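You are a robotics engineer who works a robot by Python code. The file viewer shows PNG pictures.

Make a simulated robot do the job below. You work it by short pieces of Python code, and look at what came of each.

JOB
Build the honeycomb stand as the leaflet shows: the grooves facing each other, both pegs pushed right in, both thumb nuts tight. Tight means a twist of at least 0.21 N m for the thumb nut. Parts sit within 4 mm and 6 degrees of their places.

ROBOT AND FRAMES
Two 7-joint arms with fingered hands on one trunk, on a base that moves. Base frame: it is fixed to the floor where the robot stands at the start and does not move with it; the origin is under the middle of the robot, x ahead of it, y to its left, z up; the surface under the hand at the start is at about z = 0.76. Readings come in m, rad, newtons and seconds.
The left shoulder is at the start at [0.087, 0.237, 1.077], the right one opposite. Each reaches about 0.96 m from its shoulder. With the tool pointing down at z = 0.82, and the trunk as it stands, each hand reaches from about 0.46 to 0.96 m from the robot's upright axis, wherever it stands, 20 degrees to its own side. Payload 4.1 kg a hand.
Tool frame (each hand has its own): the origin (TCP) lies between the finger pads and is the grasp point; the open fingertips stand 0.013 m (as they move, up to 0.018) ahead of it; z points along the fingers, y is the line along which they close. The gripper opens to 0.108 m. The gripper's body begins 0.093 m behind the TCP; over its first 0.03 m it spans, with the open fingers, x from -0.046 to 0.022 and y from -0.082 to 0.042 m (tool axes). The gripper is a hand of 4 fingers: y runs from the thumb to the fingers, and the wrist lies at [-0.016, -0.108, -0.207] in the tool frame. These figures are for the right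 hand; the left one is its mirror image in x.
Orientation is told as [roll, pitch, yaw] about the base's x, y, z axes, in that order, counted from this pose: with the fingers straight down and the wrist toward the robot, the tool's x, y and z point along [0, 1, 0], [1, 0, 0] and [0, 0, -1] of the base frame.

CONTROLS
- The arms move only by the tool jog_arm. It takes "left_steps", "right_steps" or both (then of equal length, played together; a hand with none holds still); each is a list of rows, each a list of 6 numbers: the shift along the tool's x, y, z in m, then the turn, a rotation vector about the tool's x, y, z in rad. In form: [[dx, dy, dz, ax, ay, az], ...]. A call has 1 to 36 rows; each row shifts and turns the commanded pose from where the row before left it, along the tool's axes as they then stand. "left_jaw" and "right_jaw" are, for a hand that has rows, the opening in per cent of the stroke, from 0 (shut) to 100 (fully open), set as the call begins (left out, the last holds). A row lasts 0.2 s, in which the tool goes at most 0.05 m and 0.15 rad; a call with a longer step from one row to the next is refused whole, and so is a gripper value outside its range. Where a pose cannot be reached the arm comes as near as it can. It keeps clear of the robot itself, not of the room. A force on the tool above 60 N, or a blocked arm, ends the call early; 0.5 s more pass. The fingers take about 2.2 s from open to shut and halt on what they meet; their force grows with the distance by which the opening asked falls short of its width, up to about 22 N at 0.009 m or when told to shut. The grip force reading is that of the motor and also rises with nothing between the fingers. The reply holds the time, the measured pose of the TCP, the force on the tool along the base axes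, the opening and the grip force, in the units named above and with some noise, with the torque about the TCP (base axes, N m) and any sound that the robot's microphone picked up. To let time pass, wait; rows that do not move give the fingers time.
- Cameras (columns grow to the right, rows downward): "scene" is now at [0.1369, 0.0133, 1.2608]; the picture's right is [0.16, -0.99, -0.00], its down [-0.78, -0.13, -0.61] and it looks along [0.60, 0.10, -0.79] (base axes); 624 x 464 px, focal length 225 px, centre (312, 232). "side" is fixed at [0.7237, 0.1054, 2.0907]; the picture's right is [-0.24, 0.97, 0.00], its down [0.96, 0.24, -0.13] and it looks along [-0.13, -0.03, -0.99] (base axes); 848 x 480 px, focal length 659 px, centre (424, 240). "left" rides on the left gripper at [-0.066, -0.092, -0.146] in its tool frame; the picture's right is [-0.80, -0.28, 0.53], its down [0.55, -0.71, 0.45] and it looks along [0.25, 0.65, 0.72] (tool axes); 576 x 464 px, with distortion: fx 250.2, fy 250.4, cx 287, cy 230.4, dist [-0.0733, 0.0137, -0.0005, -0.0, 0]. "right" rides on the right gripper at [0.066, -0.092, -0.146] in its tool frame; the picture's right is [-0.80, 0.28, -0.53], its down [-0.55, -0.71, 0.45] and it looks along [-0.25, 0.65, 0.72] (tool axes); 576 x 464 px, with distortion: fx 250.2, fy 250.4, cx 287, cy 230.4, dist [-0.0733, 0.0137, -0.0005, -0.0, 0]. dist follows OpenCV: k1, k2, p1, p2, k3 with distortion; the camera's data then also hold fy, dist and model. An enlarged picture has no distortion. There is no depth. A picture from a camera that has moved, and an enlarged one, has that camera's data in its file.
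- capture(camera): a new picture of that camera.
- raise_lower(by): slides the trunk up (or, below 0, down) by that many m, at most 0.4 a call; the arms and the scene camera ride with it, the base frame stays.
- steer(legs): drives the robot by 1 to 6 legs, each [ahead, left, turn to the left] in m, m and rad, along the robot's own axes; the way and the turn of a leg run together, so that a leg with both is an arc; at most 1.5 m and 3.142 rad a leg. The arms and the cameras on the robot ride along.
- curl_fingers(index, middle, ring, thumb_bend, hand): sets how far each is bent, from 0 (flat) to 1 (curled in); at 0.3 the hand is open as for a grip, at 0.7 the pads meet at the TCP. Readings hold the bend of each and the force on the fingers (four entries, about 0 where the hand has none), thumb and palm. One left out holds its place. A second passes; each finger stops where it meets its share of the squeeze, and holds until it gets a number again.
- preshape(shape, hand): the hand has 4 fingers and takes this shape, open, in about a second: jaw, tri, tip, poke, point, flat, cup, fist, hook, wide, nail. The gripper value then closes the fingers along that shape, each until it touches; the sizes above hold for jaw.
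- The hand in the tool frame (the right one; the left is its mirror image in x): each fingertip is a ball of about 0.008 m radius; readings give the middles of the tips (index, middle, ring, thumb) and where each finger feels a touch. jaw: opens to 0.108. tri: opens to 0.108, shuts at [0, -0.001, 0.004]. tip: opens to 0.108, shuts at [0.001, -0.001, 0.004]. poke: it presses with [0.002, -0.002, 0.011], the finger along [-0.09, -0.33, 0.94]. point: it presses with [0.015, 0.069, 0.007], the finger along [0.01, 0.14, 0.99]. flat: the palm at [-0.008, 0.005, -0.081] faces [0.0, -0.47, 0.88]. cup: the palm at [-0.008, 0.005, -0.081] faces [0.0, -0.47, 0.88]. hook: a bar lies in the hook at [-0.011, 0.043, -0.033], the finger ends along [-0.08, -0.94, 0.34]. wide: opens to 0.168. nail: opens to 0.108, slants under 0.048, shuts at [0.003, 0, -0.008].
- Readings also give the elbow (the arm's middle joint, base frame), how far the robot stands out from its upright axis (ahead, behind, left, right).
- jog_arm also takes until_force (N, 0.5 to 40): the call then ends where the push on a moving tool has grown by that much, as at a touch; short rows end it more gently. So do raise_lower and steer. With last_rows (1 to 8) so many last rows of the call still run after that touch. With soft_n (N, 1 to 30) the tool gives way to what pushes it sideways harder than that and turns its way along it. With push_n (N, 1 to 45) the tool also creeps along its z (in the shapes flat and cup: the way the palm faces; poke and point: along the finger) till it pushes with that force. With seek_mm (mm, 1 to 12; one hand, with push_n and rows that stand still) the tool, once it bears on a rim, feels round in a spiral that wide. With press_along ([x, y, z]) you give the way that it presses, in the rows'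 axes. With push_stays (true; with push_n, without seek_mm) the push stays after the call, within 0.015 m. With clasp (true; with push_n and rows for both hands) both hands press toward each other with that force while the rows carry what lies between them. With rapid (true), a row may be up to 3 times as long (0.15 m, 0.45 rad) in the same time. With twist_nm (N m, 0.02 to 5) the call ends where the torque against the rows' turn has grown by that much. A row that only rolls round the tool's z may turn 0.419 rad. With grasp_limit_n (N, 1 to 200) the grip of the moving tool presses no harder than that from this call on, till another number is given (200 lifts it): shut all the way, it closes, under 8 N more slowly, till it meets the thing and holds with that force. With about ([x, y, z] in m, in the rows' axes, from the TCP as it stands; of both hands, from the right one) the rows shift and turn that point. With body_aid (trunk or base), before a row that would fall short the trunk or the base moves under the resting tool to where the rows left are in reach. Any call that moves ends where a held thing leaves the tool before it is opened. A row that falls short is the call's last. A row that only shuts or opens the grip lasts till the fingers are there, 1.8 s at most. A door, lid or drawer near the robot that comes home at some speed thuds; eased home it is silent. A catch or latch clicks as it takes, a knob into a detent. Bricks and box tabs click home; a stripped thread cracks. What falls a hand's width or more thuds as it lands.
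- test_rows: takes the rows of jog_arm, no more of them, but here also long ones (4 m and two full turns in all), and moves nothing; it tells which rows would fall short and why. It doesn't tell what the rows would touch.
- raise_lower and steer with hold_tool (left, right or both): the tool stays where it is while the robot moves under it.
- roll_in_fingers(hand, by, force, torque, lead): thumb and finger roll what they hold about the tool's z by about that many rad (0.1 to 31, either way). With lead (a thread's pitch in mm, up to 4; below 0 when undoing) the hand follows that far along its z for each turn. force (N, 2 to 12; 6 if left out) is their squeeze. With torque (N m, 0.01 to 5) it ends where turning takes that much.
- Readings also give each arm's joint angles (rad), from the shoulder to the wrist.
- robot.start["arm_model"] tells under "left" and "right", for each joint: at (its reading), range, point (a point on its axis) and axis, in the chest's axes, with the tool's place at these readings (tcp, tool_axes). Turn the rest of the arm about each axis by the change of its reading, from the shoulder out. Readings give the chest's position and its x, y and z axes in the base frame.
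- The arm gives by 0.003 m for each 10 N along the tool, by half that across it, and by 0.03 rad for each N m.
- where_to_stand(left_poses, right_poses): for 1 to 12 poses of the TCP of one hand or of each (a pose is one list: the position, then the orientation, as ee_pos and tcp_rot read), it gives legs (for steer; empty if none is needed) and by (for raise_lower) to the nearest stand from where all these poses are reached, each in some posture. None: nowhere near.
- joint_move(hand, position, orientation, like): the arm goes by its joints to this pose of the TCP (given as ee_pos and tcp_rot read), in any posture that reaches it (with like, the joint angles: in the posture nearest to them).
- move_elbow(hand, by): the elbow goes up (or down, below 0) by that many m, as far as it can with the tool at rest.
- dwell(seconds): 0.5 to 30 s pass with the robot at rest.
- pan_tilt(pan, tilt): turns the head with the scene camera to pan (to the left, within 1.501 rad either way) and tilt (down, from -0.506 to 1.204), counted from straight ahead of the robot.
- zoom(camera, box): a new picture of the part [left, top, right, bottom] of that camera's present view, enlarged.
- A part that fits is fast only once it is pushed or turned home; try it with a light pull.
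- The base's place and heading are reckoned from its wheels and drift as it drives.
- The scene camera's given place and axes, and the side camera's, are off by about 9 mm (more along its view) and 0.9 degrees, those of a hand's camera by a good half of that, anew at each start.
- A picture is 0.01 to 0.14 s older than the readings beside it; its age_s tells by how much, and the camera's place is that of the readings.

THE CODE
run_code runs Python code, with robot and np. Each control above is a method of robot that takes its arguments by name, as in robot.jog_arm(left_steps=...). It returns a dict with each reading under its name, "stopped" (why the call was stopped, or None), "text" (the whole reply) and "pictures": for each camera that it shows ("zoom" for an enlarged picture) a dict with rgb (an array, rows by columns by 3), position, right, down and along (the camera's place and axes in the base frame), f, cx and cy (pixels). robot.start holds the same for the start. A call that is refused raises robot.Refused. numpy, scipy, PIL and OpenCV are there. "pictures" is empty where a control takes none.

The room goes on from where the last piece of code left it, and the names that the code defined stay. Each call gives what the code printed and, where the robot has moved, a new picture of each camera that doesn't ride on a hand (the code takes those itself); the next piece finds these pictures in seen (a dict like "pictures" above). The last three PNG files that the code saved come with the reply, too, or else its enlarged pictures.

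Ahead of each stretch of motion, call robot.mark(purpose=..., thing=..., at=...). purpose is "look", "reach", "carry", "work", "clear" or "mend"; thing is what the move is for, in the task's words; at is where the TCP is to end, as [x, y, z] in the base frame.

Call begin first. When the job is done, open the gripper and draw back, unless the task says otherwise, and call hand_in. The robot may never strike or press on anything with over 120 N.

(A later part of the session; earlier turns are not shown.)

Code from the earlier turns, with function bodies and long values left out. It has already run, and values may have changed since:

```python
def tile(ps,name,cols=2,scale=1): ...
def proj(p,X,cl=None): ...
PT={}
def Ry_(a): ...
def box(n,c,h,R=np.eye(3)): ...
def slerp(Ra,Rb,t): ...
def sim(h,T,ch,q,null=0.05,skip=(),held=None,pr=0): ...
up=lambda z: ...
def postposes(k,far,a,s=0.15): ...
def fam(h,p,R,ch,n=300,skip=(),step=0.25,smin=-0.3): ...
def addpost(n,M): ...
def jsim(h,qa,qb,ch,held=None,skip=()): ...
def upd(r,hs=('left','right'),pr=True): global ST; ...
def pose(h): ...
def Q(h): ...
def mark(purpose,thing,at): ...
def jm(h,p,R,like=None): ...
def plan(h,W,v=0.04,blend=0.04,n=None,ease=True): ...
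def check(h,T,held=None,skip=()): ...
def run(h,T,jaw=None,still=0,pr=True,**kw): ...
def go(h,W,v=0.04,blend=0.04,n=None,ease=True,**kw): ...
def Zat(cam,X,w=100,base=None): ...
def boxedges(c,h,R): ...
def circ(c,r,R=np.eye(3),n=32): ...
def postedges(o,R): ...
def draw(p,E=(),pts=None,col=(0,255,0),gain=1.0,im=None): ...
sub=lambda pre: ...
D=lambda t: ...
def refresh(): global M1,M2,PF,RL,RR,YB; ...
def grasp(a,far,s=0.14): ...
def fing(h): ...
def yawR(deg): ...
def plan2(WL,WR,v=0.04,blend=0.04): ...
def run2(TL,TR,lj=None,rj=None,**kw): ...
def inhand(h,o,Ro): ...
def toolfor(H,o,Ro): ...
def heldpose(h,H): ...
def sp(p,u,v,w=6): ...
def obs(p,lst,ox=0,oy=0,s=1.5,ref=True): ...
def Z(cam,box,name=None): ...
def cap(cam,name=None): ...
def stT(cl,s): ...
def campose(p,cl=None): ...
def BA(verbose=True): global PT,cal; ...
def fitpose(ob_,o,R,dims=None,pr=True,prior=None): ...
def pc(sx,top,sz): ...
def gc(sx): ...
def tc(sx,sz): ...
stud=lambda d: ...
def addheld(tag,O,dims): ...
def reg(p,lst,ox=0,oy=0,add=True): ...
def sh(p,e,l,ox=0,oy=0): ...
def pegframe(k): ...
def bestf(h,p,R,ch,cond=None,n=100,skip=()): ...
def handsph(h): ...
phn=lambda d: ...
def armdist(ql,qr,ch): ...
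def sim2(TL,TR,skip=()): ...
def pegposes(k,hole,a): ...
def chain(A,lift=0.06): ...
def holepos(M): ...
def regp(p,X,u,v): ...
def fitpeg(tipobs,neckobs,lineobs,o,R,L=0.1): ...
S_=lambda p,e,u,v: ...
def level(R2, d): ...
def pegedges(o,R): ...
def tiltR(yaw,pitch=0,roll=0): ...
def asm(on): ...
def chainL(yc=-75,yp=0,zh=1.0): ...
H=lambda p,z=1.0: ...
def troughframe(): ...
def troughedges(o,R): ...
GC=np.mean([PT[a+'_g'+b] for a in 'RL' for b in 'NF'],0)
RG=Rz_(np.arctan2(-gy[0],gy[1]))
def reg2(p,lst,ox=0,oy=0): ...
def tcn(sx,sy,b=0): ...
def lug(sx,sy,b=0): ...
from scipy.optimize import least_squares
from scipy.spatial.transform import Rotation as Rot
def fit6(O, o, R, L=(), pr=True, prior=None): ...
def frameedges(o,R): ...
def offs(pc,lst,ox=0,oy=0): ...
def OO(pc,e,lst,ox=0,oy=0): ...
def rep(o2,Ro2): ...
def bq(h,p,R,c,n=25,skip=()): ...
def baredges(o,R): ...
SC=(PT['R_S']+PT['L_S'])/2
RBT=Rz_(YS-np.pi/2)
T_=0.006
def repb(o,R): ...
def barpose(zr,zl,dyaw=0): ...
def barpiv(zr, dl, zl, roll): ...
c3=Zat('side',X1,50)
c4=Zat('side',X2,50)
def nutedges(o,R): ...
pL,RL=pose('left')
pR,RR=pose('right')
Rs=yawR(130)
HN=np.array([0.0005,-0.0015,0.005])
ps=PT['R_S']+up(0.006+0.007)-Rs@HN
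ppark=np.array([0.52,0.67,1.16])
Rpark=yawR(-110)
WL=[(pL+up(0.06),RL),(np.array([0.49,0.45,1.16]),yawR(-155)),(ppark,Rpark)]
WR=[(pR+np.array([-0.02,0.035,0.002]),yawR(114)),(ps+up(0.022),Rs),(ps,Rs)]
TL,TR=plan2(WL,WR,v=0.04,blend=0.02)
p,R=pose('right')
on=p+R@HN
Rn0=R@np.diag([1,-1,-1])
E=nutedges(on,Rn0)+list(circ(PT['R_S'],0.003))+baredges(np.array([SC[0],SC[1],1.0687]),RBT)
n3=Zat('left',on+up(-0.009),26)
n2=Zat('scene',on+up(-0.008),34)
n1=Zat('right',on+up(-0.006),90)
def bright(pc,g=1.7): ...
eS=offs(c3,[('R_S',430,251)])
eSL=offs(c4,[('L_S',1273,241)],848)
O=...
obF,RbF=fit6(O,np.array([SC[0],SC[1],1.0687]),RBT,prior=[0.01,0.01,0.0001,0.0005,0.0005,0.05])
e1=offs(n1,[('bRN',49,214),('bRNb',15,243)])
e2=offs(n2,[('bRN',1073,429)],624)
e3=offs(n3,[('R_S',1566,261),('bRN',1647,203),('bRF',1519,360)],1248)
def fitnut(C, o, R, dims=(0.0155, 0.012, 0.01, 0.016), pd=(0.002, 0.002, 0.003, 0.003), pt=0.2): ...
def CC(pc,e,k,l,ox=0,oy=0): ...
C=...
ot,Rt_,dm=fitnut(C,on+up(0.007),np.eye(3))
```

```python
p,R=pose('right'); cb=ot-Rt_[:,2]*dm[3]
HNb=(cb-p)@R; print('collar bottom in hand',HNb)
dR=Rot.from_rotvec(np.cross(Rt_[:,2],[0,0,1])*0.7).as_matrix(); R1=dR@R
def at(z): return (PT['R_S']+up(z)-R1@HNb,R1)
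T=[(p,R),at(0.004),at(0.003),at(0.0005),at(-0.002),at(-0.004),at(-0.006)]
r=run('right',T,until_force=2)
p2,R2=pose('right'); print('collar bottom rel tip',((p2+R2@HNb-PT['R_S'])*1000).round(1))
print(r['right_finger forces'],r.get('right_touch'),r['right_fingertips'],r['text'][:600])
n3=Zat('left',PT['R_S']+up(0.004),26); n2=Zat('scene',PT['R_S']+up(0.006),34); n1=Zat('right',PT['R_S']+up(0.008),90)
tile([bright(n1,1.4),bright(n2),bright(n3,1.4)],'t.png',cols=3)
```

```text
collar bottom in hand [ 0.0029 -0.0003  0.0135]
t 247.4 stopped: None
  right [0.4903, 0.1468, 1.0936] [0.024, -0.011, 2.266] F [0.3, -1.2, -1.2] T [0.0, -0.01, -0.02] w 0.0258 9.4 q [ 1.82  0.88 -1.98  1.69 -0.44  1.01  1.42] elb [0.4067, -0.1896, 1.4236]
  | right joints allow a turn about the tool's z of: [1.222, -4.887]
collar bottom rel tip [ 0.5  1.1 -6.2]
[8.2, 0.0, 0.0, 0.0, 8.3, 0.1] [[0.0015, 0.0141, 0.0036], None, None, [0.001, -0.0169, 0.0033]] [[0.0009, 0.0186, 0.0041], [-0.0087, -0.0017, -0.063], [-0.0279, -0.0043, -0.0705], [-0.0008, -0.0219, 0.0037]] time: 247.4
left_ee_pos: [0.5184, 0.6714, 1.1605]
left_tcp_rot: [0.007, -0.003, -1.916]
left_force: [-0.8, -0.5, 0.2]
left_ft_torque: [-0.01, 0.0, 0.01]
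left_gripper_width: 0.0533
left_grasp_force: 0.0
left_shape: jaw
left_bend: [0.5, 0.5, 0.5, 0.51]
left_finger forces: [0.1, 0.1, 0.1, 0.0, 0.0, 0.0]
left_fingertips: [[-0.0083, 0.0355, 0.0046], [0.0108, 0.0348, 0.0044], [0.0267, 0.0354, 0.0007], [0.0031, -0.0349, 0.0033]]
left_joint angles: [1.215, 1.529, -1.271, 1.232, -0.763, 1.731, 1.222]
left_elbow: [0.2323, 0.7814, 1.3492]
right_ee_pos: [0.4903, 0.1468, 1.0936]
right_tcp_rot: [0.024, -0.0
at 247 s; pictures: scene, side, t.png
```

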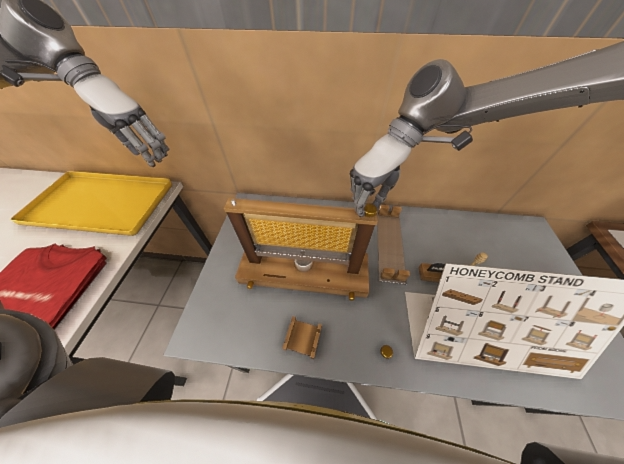

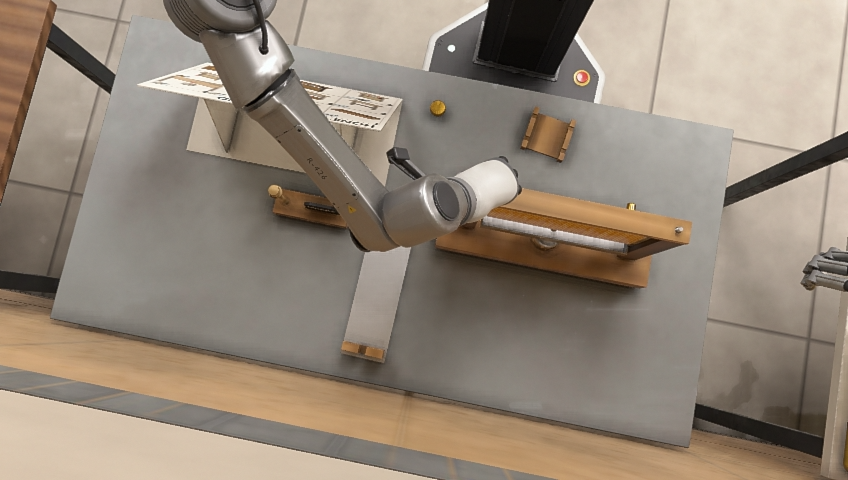

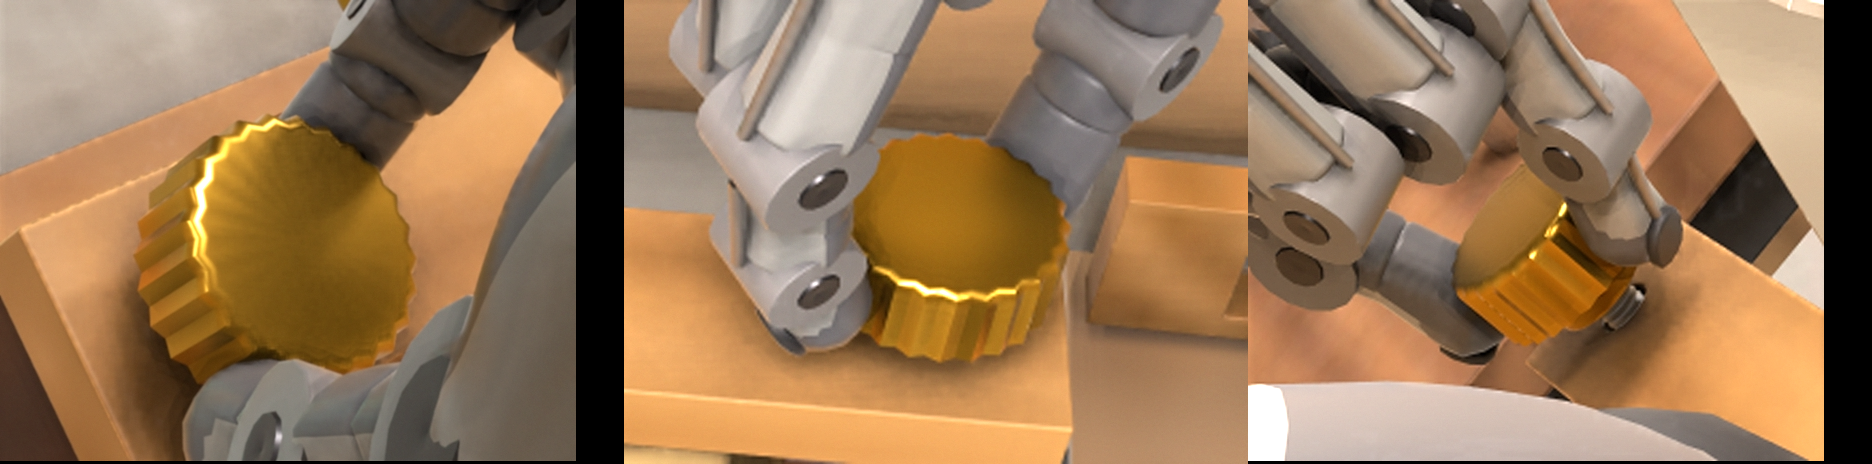

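```python
p,R=pose('right')
T=[(p,R)]+[(p+np.array([-0.0003,-0.0006,-0.0015*i]),R) for i in range(1,5)]
r=run('right',T,until_force=2)
p2,R2=pose('right'); print('collar bottom rel tip',((p2+R2@HNb-PT['R_S'])*1000).round(1))
print(r['right_finger forces'],r.get('right_touch'),r['right_fingertips'],[l for l in r['text'].split('\n') if 'sound' in l or 'heard' in l])
n3=Zat('left',PT['R_S']+up(0.004),26); n2=Zat('scene',PT['R_S']+up(0.006),34); n1=Zat('right',PT['R_S']+up(0.008),90)
tile([bright(n1,1.4),bright(n2),bright(n3,1.4)],'t.png',cols=3)
```

```text
t 248.5 stopped: stopped in row 3 (right hand): the force on the tool changed by as much as was asked; the commanded pose now lies on the row's line, as far along as the tool got
  right [0.4904, 0.1467, 1.0935] [0.024, -0.013, 2.266] F [-0.5, -0.5, -0.7] T [0.0, 0.01, 0.01] w 0.0262 10.3 q [ 1.82  0.88 -1.98  1.69 -0.44  1.01  1.42] elb [0.4067, -0.1896, 1.4236]
  | right joints allow a turn about the tool's z of: [1.222, -4.887] | stopped in row 3 (right hand): the force on the tool changed by as much as was asked; the commanded pose now lies on the row's line, as far along as the tool got
collar bottom rel tip [ 0.6  1.  -6.3]
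[8.8, 0.0, 0.1, 0.0, 8.5, 0.0] [[0.0015, 0.014, 0.0041], None, None, [0.001, -0.0174, 0.0026]] [[0.0009, 0.0186, 0.0041], [-0.0087, -0.0017, -0.063], [-0.0279, -0.0043, -0.0705], [-0.0008, -0.0219, 0.0037]] []
at 248 s; pictures: scene, side, t.png
```

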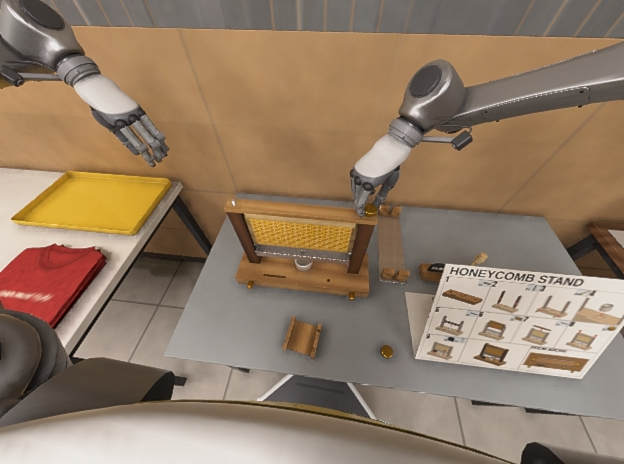

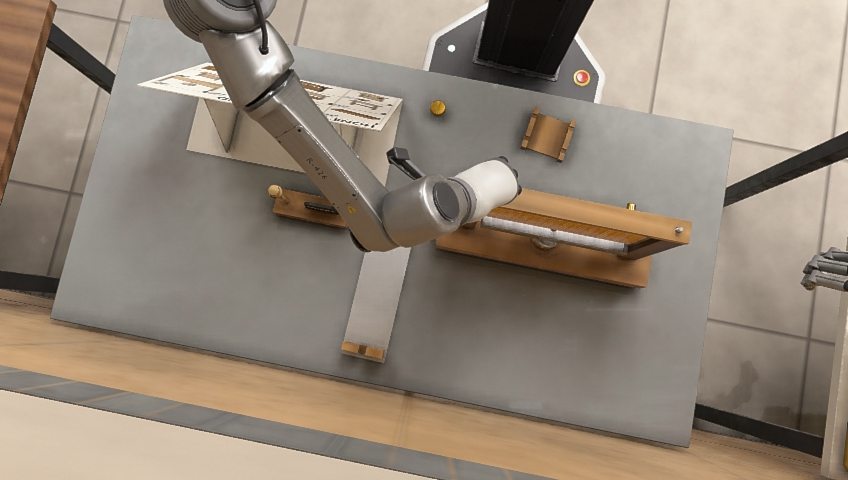

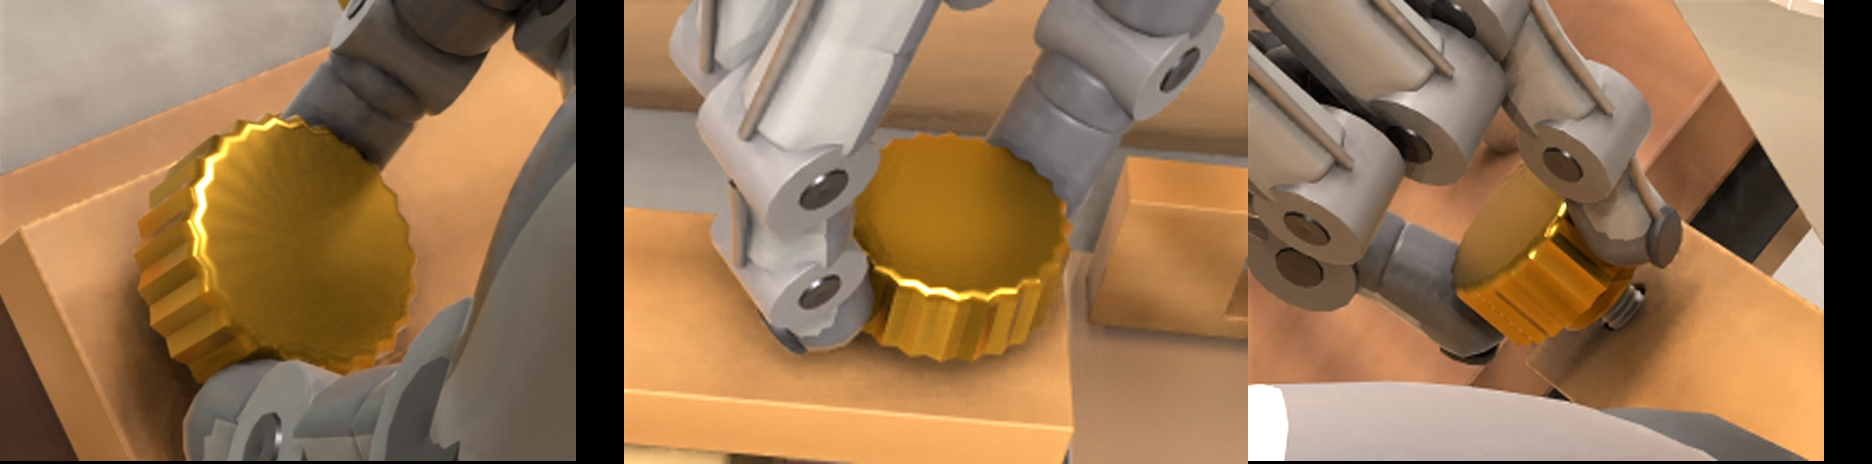

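```python
p,R=pose('right'); cN=p+R@np.array([0.003,-0.0016,0.0025])
R1=yawR(130); p1=cN-R1@np.array([0,-0.0016,0.0037])
print(p1-p)
mark('work','thumb nut',p1+up(-0.005))
r=run('right',[(p,R),(p,R),((p+p1)/2,slerp(R,R1,0.5)),(p1,R1)],jaw=35,grasp_limit_n=200)
print(r['right_finger forces'],r['right_fingertips'])
n3=Zat('left',PT['R_S']+up(0.004),26); n2=Zat('scene',PT['R_S']+up(0.006),34); n1=Zat('right',PT['R_S']+up(0.008),90)
r=robot.roll_in_fingers(hand='right',by=6.3,lead=1.25,torque=0.28); upd(r,('right',))
print('\n'.join(l for l in r['text'].split('\n') if not l.startswith('left') ))
m3=Zat('left',PT['R_S']+up(0.004),26); m2=Zat('scene',PT['R_S']+up(0.006),34); m1=Zat('right',PT['R_S']+up(0.008),90)
tile([bright(n1,1.4),bright(n2),bright(n3,1.4),bright(m1,1.4),bright(m2),bright(m3,1.4)],'t.png',cols=3)
```

```text
[-0.0024 -0.0019  0.0013]
t 250.4 stopped: None
  right [0.4872, 0.1439, 1.0959] [0.008, 0.001, 2.267] F [0.4, 0.1, 1.0] T [-0.01, 0.02, -0.03] w 0.0373 0.0 q [ 1.83  0.9  -1.98  1.71 -0.45  0.99  1.43] elb [0.4052, -0.1976, 1.427]
  | right joints allow a turn about the tool's z of: [1.222, -4.887]
[0.0, 0.0, 0.1, 0.0, 0.1, 0.0] [[-0.0003, 0.0256, 0.0055], [-0.009, -0.0044, -0.0508], [-0.0268, -0.0077, -0.0603], [-0.0021, -0.027, 0.0035]]
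t 279.9 stopped: None
  right [0.4879, 0.1426, 1.0936] [0.006, 0.003, 2.251] F [-0.6, -0.6, -0.3] T [-0.01, 0.0, -0.02] w 0.0392 0.0 q [ 1.57  0.92 -1.6   1.67 -0.75  1.13  1.67] elb [0.4109, -0.2224, 1.3559]
  | fingers rolled: 6.301 | strokes: 3
time: 279.9
right_ee_pos: [0.4879, 0.1426, 1.0936]
right_tcp_rot: [0.006, 0.003, 2.251]
right_force: [-0.6, -0.6, -0.3]
right_mean force: [-0.1, 0.12, -0.01]
right_ft_torque: [-0.01, 0.0, -0.02]
right_gripper_width: 0.0392
right_grasp_force: 0.0
right_shape: tip
right_bend: [0.55, 0.93, 0.95, 0.56]
right_finger forces: [0.0, 0.0, 0.0, 0.1, 0.1, 0.0]
right_fingertips: [[0.0002, 0.0271, 0.004], [-0.0089, -0.0037, -0.0526], [-0.0272, -0.0074, -0.0599], [-0.0023, -0.0284, 0.0032]]
right_joint angles: [1.573, 0.915, -1.604, 1.669, -0.749, 1.134, 1.672]
right_elbow: [0.4109, -0.2224, 1.3559]
trunk travel left (down, up): [-0.782, 0.158]
robot x, y, heading: [-0.0129, 0.1988, -0.006]
stands out: [0.679, 0.289, 0.68, 0.498]
chest position: [-0.0056, 0.1989, 1.2754]
chest axes: [[1.0, -0.0019, -0.0042], [0.0019, 1.0, -0.0014], [0.0042, 0.0014, 1.0]]
head pan, tilt: [0.161, 0.913]
fingers rolled: 6.301
strokes: 3
at 280 s; pictures: scene, side, t.png
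```

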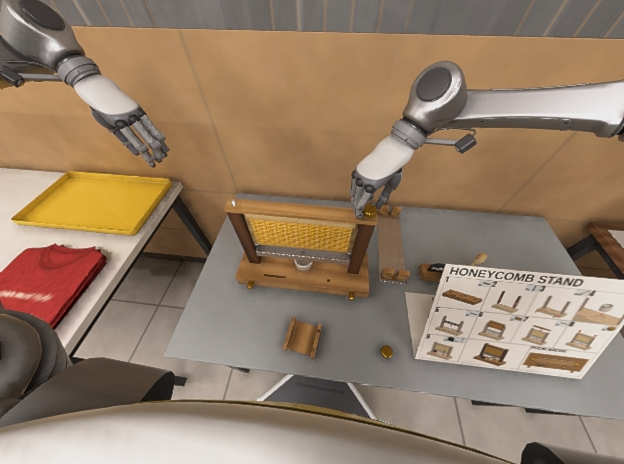

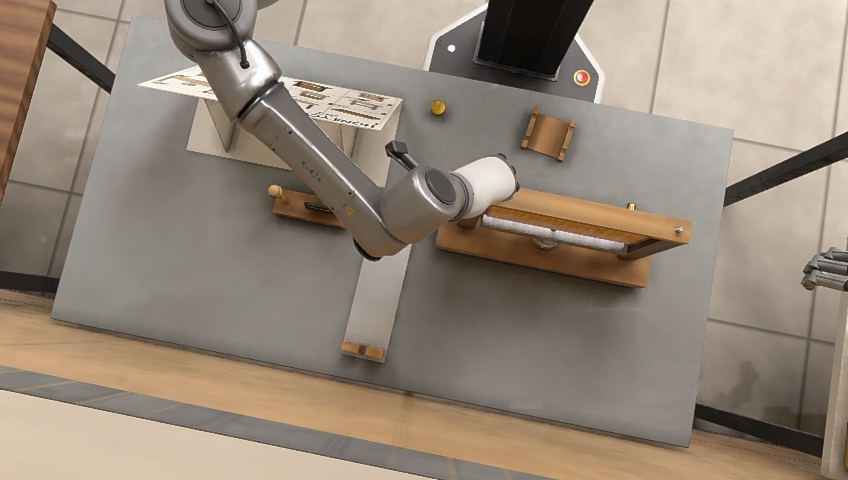

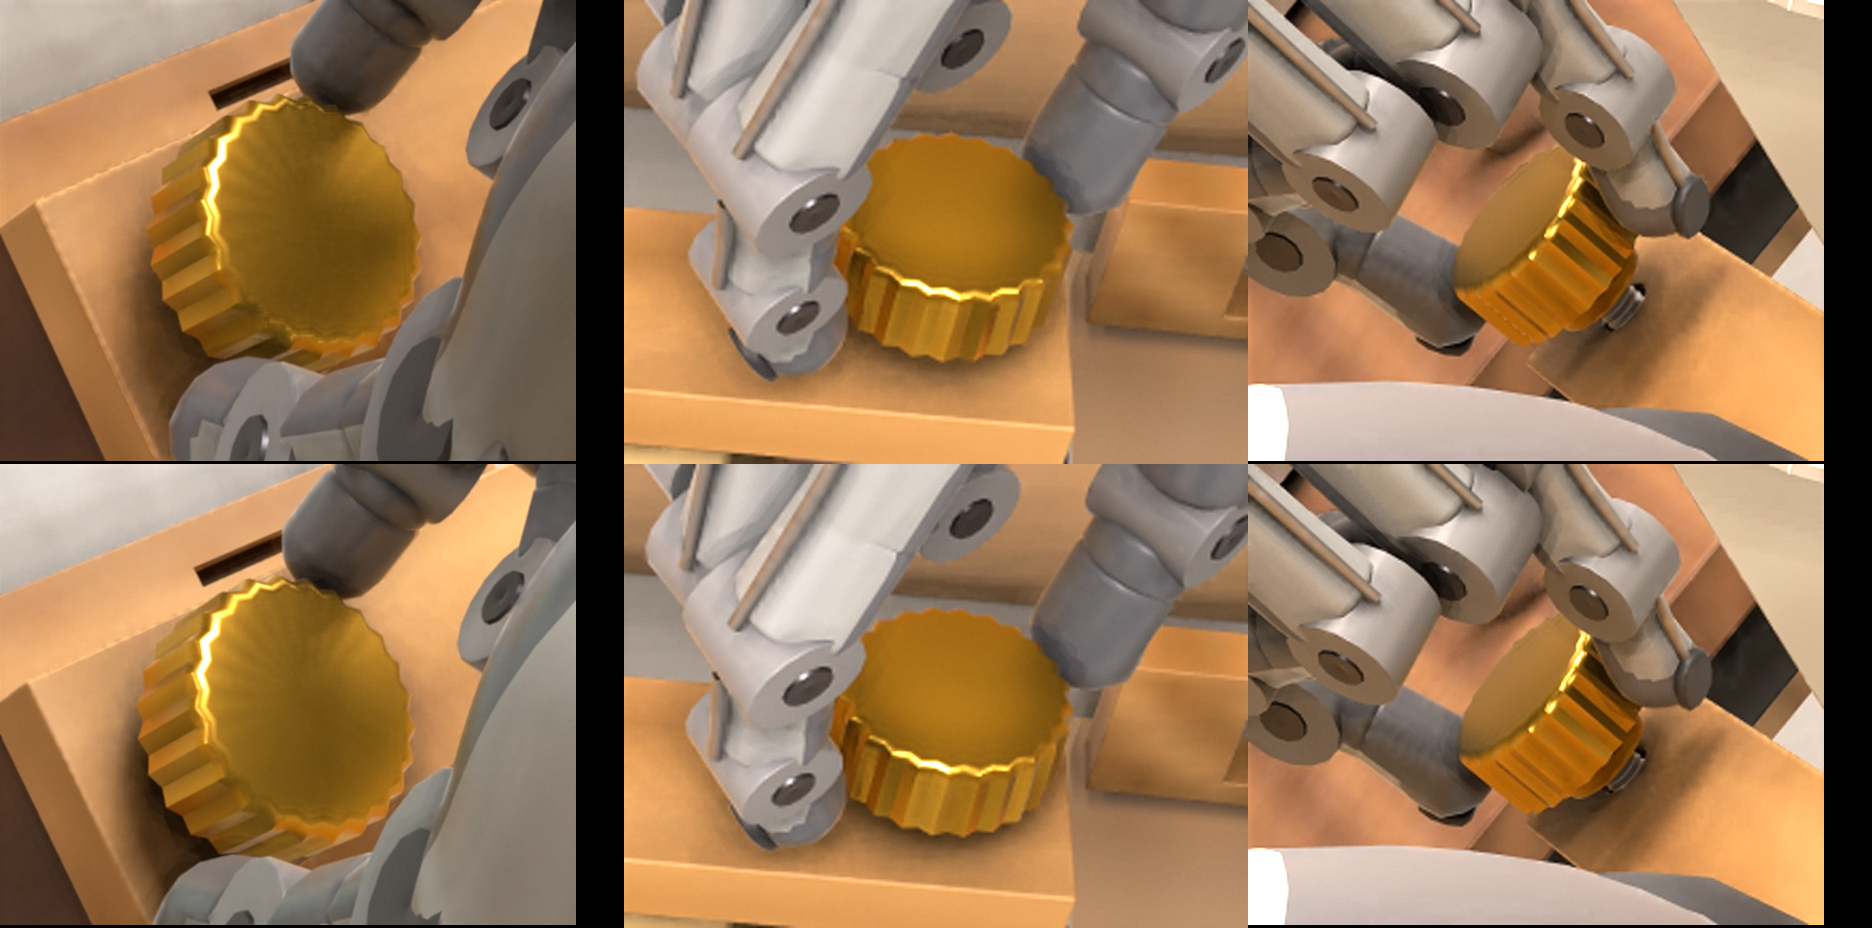

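```python
r=robot.roll_in_fingers(hand='right',by=31,lead=1.25,torque=0.30); upd(r,('right',))
print('\n'.join(l for l in r['text'].split('\n') if not l.startswith('left') ))
n3=Zat('left',PT['R_S']+up(0.004),26); n2=Zat('scene',PT['R_S']+up(0.006),34); n1=Zat('right',PT['R_S']+up(0.008),90)
tile([bright(m1,1.4),bright(m2),bright(m3,1.4),bright(n1,1.4),bright(n2),bright(n3,1.4)],'t.png',cols=3)
```

```text
t 342.6 stopped: None
  right [0.4893, 0.1432, 1.0895] [0.009, 0.011, 1.551] F [0.1, 0.0, 0.2] T [-0.02, -0.02, 0.02] w 0.0357 0.1 q [ 1.49  1.05 -1.48  1.88 -1.12  0.8   2.52] elb [0.3831, -0.2666, 1.3495]
  | fingers rolled: 16.406 | strokes: 6
time: 342.6
right_ee_pos: [0.4893, 0.1432, 1.0895]
right_tcp_rot: [0.009, 0.011, 1.551]
right_force: [0.1, 0.0, 0.2]
right_mean force: [-0.31, 0.0, -0.19]
right_ft_torque: [-0.02, -0.02, 0.02]
right_gripper_width: 0.0357
right_grasp_force: 0.1
right_shape: tip
right_bend: [0.56, 0.93, 0.95, 0.56]
right_finger forces: [0.0, 0.1, 0.1, 0.0, 0.0, 0.1]
right_fingertips: [[0.0002, 0.0257, 0.0048], [-0.0099, -0.0044, -0.051], [-0.0272, -0.0074, -0.0599], [-0.0022, -0.0273, 0.0026]]
right_joint angles: [1.492, 1.051, -1.482, 1.878, -1.117, 0.801, 2.524]
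right_elbow: [0.3831, -0.2666, 1.3495]
trunk travel left (down, up): [-0.783, 0.157]
robot x, y, heading: [-0.0129, 0.1988, -0.006]
stands out: [0.627, 0.289, 0.68, 0.542]
chest position: [-0.0058, 0.1987, 1.2754]
chest axes: [[1.0, -0.0019, -0.004], [0.0019, 1.0, -0.0013], [0.0041, 0.0012, 1.0]]
head pan, tilt: [0.161, 0.913]
fingers rolled: 16.406
strokes: 6
at 343 s; pictures: scene, side, t.png
```

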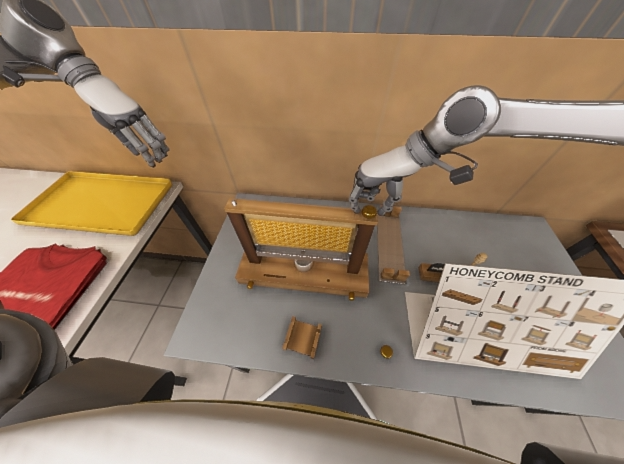

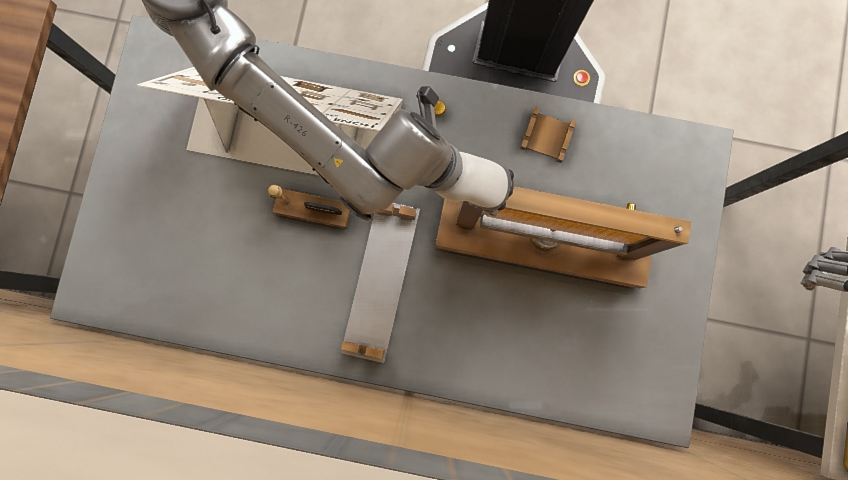

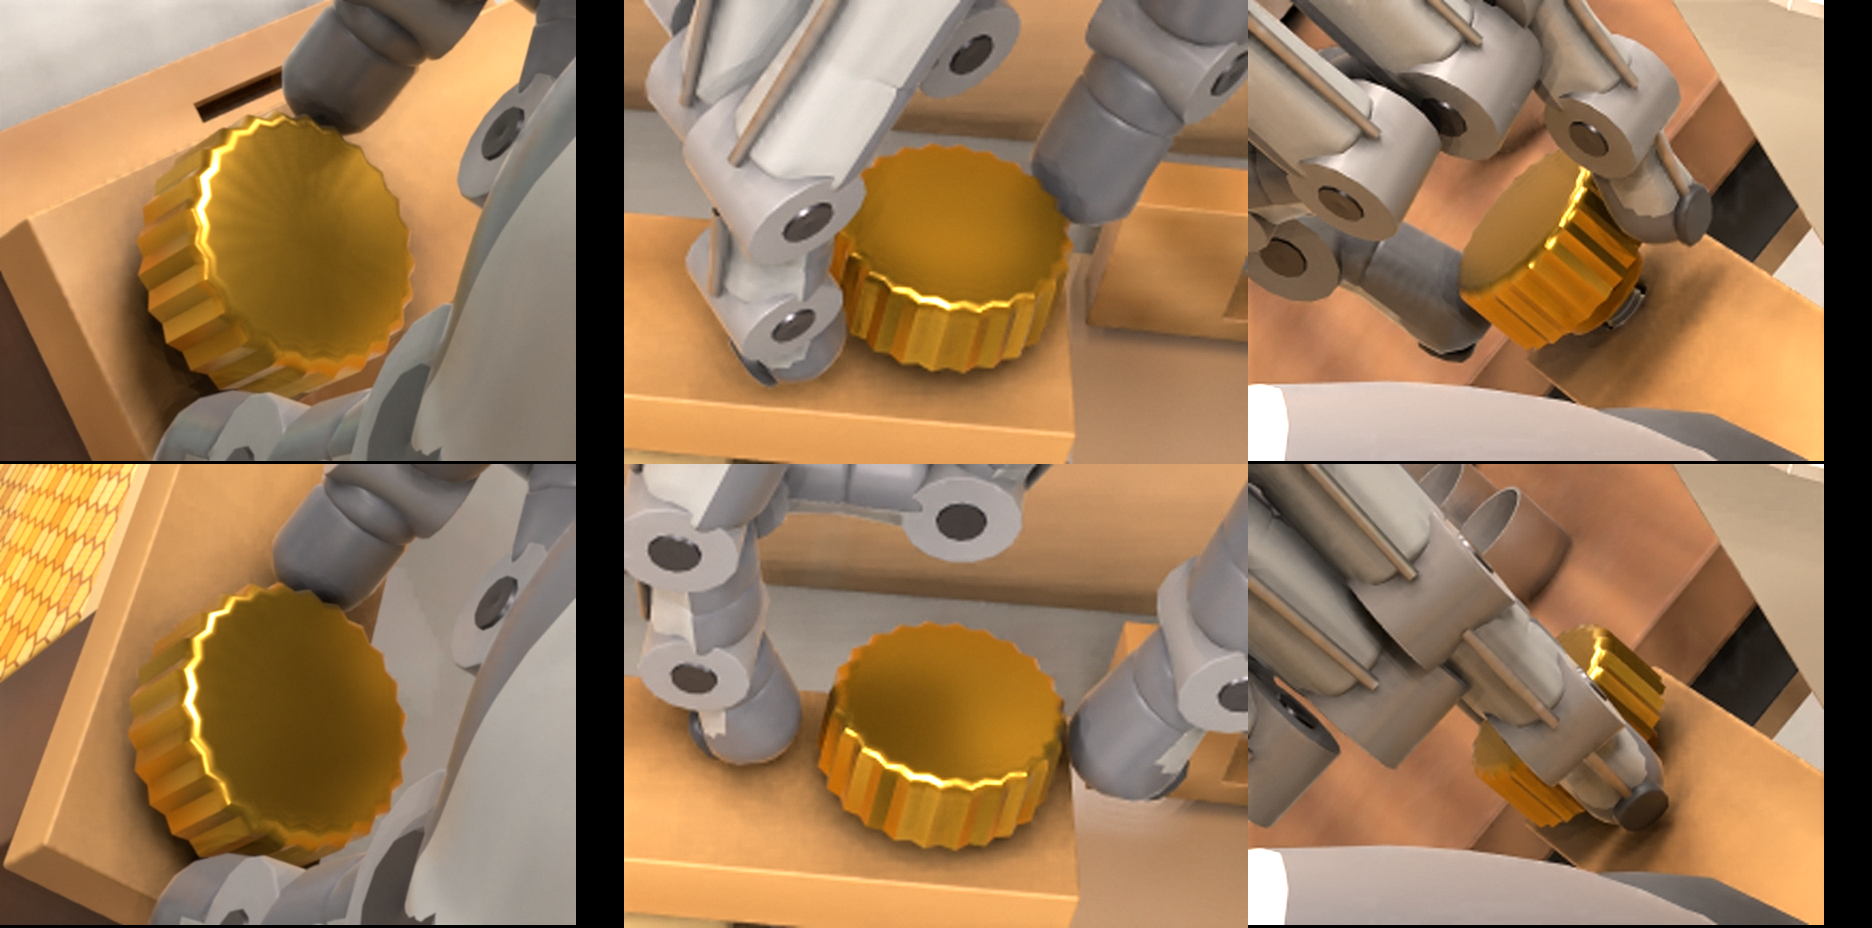

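```python
print(r['text'][:200]); print({k:v for k,v in r.items() if not k.startswith(('left','right')) and k not in('text','pictures')})
e2=offs(n2,[('bRN',1076,897)],624,464); e1=offs(n1,[('bRN',42,850),('bRNb',4,864)],0,464)
C=CC(n2,e2,'t',[(940,622),(988,630),(1030,660),(1052,690),(1062,726),(1048,757),(1027,777),(996,785),(953,789),(921,785),(874,763),(845,732),(829,703),(849,649),(893,627)],624,464)+CC(n2,e2,'b',[(961,851),(930,848),(996,843),(1021,832),(874,826),(848,808)],624,464)
C+=CC(n1,e1,'t',[(272,582),(326,600),(372,640),(398,690),(407,741),(392,790),(186,690),(189,743),(207,785),(205,625)],0,464)+CC(n1,e1,'b',[(129,733),(133,770),(150,805),(176,834),(145,668)],0,464)
ot,Rt_,_=fitnut(C,np.array([*PT['R_S'][:2],1.093]),np.eye(3),dims=tuple(dm),pd=(0.0005,)*4,pt=0.05); print(ot,ot-PT['R_S'])
```

```text
time: 342.6
left_ee_pos: [0.5184, 0.6715, 1.1605]
left_tcp_rot: [0.007, -0.003, -1.916]
left_force: [-0.3, 0.3, -0.4]
left_mean force: [0.03, 0.11, -0.04]
left_ft_torque: [-0.05, 0.01, 0.05]
left_grip
{'stopped': None, 'time': 342.6, 'trunk travel left (down, up)': [-0.783, 0.157], 'robot x, y, heading': [-0.0129, 0.1988, -0.006], 'stands out': [0.627, 0.289, 0.68, 0.542], 'chest position': [-0.0058, 0.1987, 1.2754], 'chest axes': [[1.0, -0.0019, -0.004], [0.0019, 1.0, -0.0013], [0.0041, 0.0012, 1.0]], 'head pan, tilt': [0.161, 0.913], 'fingers rolled': 16.406, 'strokes': 6}
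offs mm [-1.2  0.5] spread [[0.0, 0.0]]
offs mm [-1.5 -2.1] spread [[0.2, -0.6], [-0.2, 0.6]]
shift [-0.2  1.1 -0.8] tilt deg [0.2 0.6] dims [15.9 12.3  8.8 17.1] res [ 0.2  0.5 -0.2 -0.4  0.   0.   0.3 -0.2 -0.   0.2  0.1 -0.1  0.5  0.4  0.1  0.5  0.1  0.5  0.9 -0.6 -0.5  0.3  0.   0.  -0.1 -0.1 -0.9 -0.7 -0.1  0.2 -0.7
 -0.   0.3  0.1 -0.3 -0.3  0.1  0.2  0.   0.   0.1  0.2]
[0.4872 0.1446 1.0922] [-0.0002  0.0011  0.0058]
at 343 s; pictures: none, as the robot has not moved
```

```python
r=robot.roll_in_fingers(hand='right',by=14,lead=1.25,torque=0.30); upd(r,('right',))
print('\n'.join(l for l in r['text'].split('\n') if not l.startswith('left') ))
m3=Zat('left',PT['R_S']+up(0.004),26); m2=Zat('scene',PT['R_S']+up(0.006),34); m1=Zat('right',PT['R_S']+up(0.008),90)
tile([bright(m1,1.4),bright(m2),bright(m3,1.4)],'t.png',cols=3)
```

```text
t 387.2 stopped: the grip shut on nothing
  right [0.4763, 0.1365, 1.0878] [0.044, 0.023, 1.999] F [-1.4, -1.8, 1.0] T [0.02, 0.03, 0.0] w 0.0063 0.1 q [ 1.43  0.96 -1.41  1.75 -0.94  1.1   2.04] elb [0.3996, -0.2494, 1.3202]
  | fingers rolled: 5.62 | strokes: 5 | stopped: the grip shut on nothing
time: 387.2
right_ee_pos: [0.4763, 0.1365, 1.0878]
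right_tcp_rot: [0.044, 0.023, 1.999]
right_force: [-1.4, -1.8, 1.0]
right_mean force: [-1.05, -2.22, -0.16]
right_ft_torque: [0.02, 0.03, 0.0]
right_gripper_width: 0.0063
right_grasp_force: 0.1
right_shape: tip
right_bend: [0.68, 0.93, 0.95, 0.68]
right_finger forces: [0.1, 0.0, 0.0, 0.1, 1.4, 0.0]
right_fingertips: [[0.0002, 0.0103, 0.0037], [-0.0089, -0.004, -0.0503], [-0.0272, -0.0074, -0.0599], [0.0007, -0.0104, 0.003]]
right_touch: [-, -, -, [-0.0055, -0.0069, 0.0019]]
right_joint angles: [1.431, 0.963, -1.41, 1.754, -0.944, 1.096, 2.037]
right_elbow: [0.3996, -0.2494, 1.3202]
trunk travel left (down, up): [-0.783, 0.157]
robot x, y, heading: [-0.0129, 0.1988, -0.006]
stands out: [0.658, 0.289, 0.68, 0.522]
chest position: [-0.0061, 0.1987, 1.2755]
chest axes: [[1.0, -0.0018, -0.0039], [0.0018, 1.0, -0.0013], [0.0039, 0.0013, 1.0]]
head pan, tilt: [0.161, 0.913]
fingers rolled: 5.62
strokes: 5
stopped: the grip shut on nothing
at 387 s; pictures: scene, side, t.png
```

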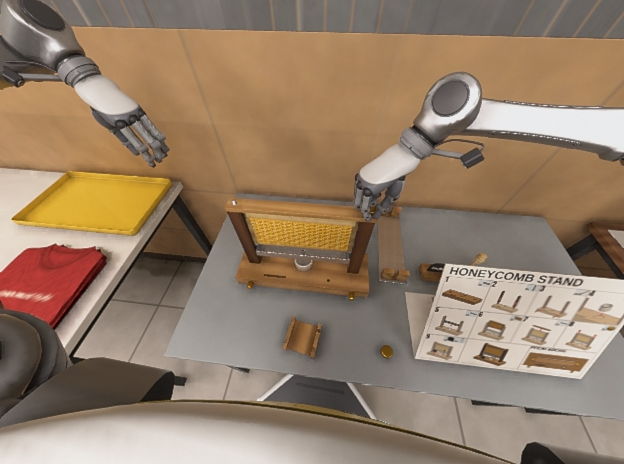

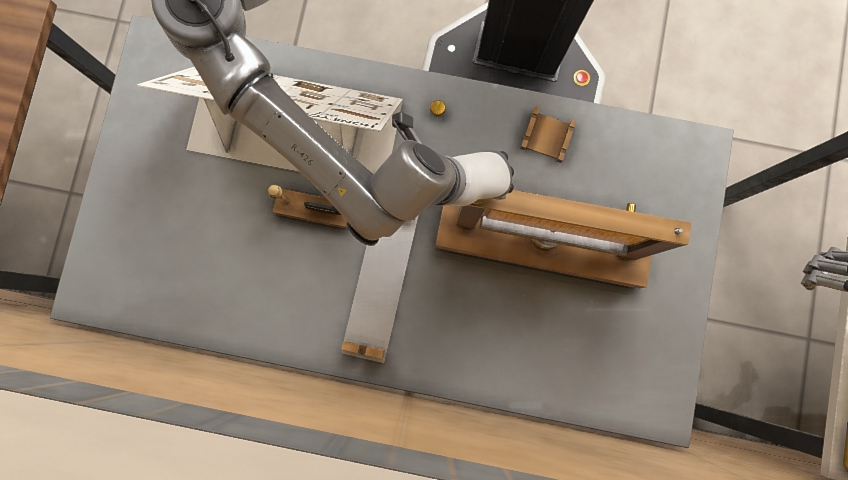

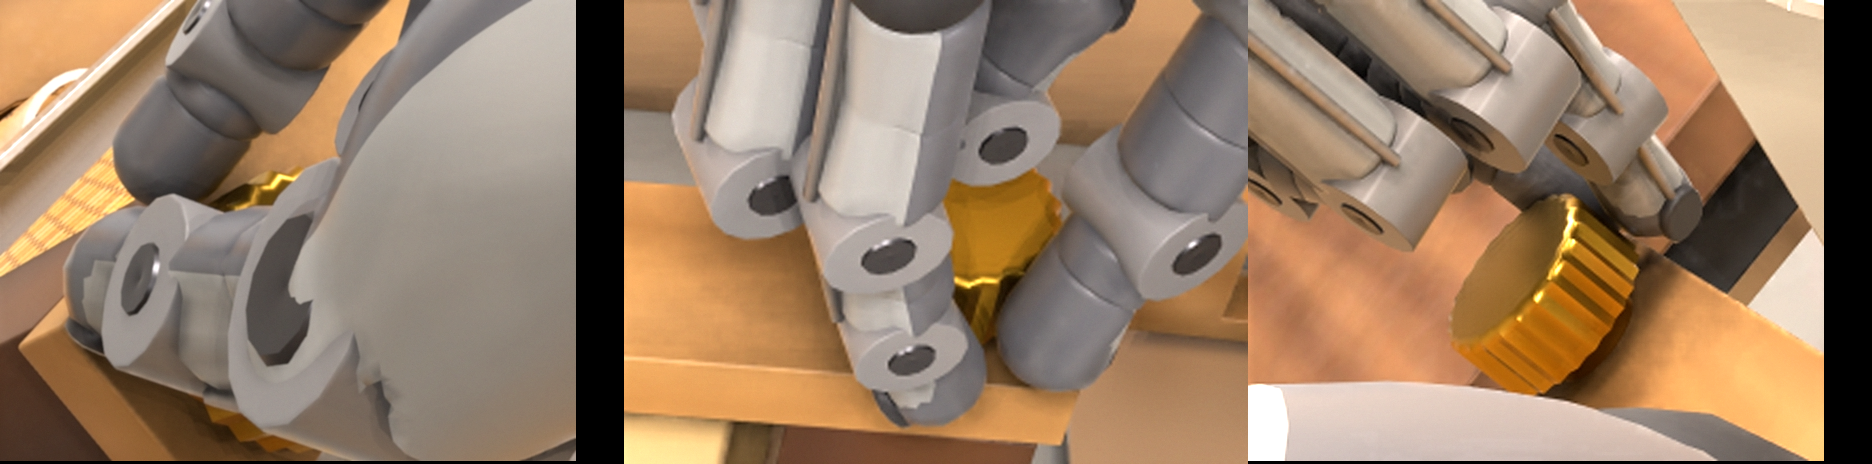

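```python
def standedges():
    E=[[PT['NR'],PT['FR']],[PT['FR'],PT['FL']],[PT['FL'],PT['NL']],[PT['NL'],PT['NR']]]
    E+=list(circ(PT['L_S'],0.003))+baredges(obF,RbF)+list(circ(PT['dh'],0.005))
    E+=[[PT['sNR'],PT['sFR']],[PT['sFR'],PT['sFL']],[PT['sFL'],PT['sNL']],[PT['sNL'],PT['sNR']]]
    return E
s=Z('side',[425,160,705,320]); sc=Z('scene',[215,180,395,310]); l=Zat('left',np.array([0.48,0.3,0.95]),260)
tile([draw(s,standedges()),draw(sc,standedges())],'t.png'); tile([draw(l,standedges()),draw(cap('right'),standedges())],'t2.png')
```

```text
at 387 s; pictures: t.png, t2.png
```

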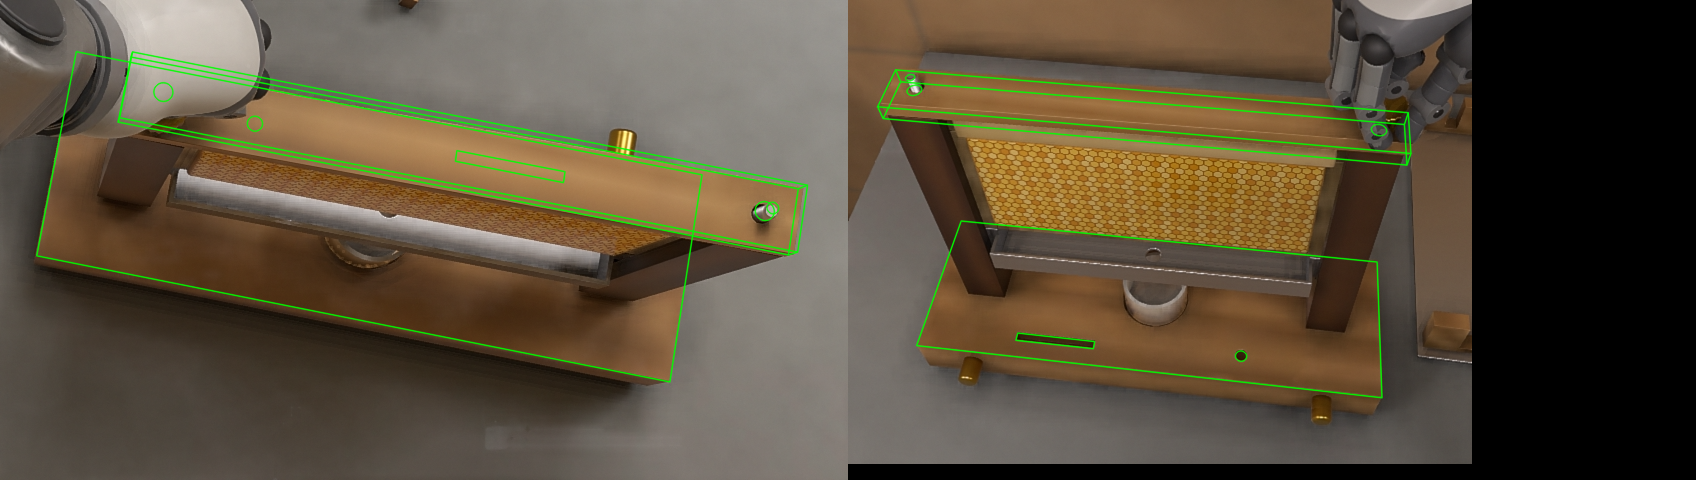

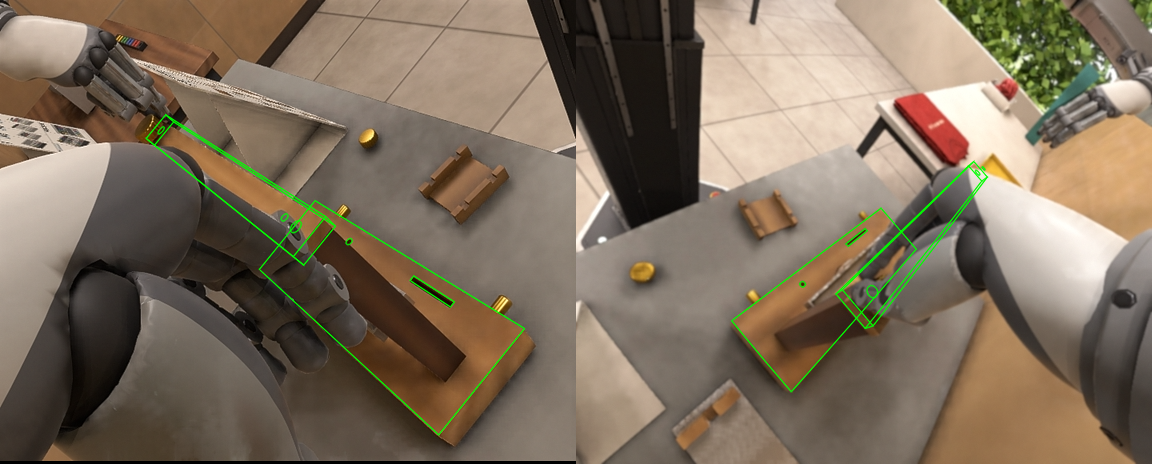

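```python
mark('mend','thumb nut',[0.488,0.144,1.089])
r=run('right',None,jaw=45,still=1)
print(r['right_finger forces'],r['right_force'])
m3=Zat('left',PT['R_S']+up(0.0),30); m2=Zat('scene',PT['R_S']+up(-0.004),40); m1=Zat('right',PT['R_S']+up(0.0),120)
E=nutedges(np.array([*PT['R_S'][:2],1.0847]),np.eye(3))+baredges(obF,RbF)
tile([draw(bright(x,1.4),E) for x in (m1,m2,m3)]+[bright(x,1.4) for x in (m1,m2,m3)],'t.png',cols=3)
```

```text
t 388.4 stopped: None
  right [0.4767, 0.1365, 1.0875] [0.044, 0.023, 1.999] F [-1.2, 0.3, 0.0] T [0.0, -0.01, 0.01] w 0.0478 0.0 q [ 1.43  0.96 -1.41  1.75 -0.94  1.1   2.04] elb [0.3996, -0.2494, 1.3202]
  | right joints allow a turn about the tool's z of: [0.698, -5.411]
[0.0, 0.0, 0.0, 0.0, 0.0, 0.1] [-1.2, 0.3, 0.0]
at 388 s; pictures: scene, side, t.png
```

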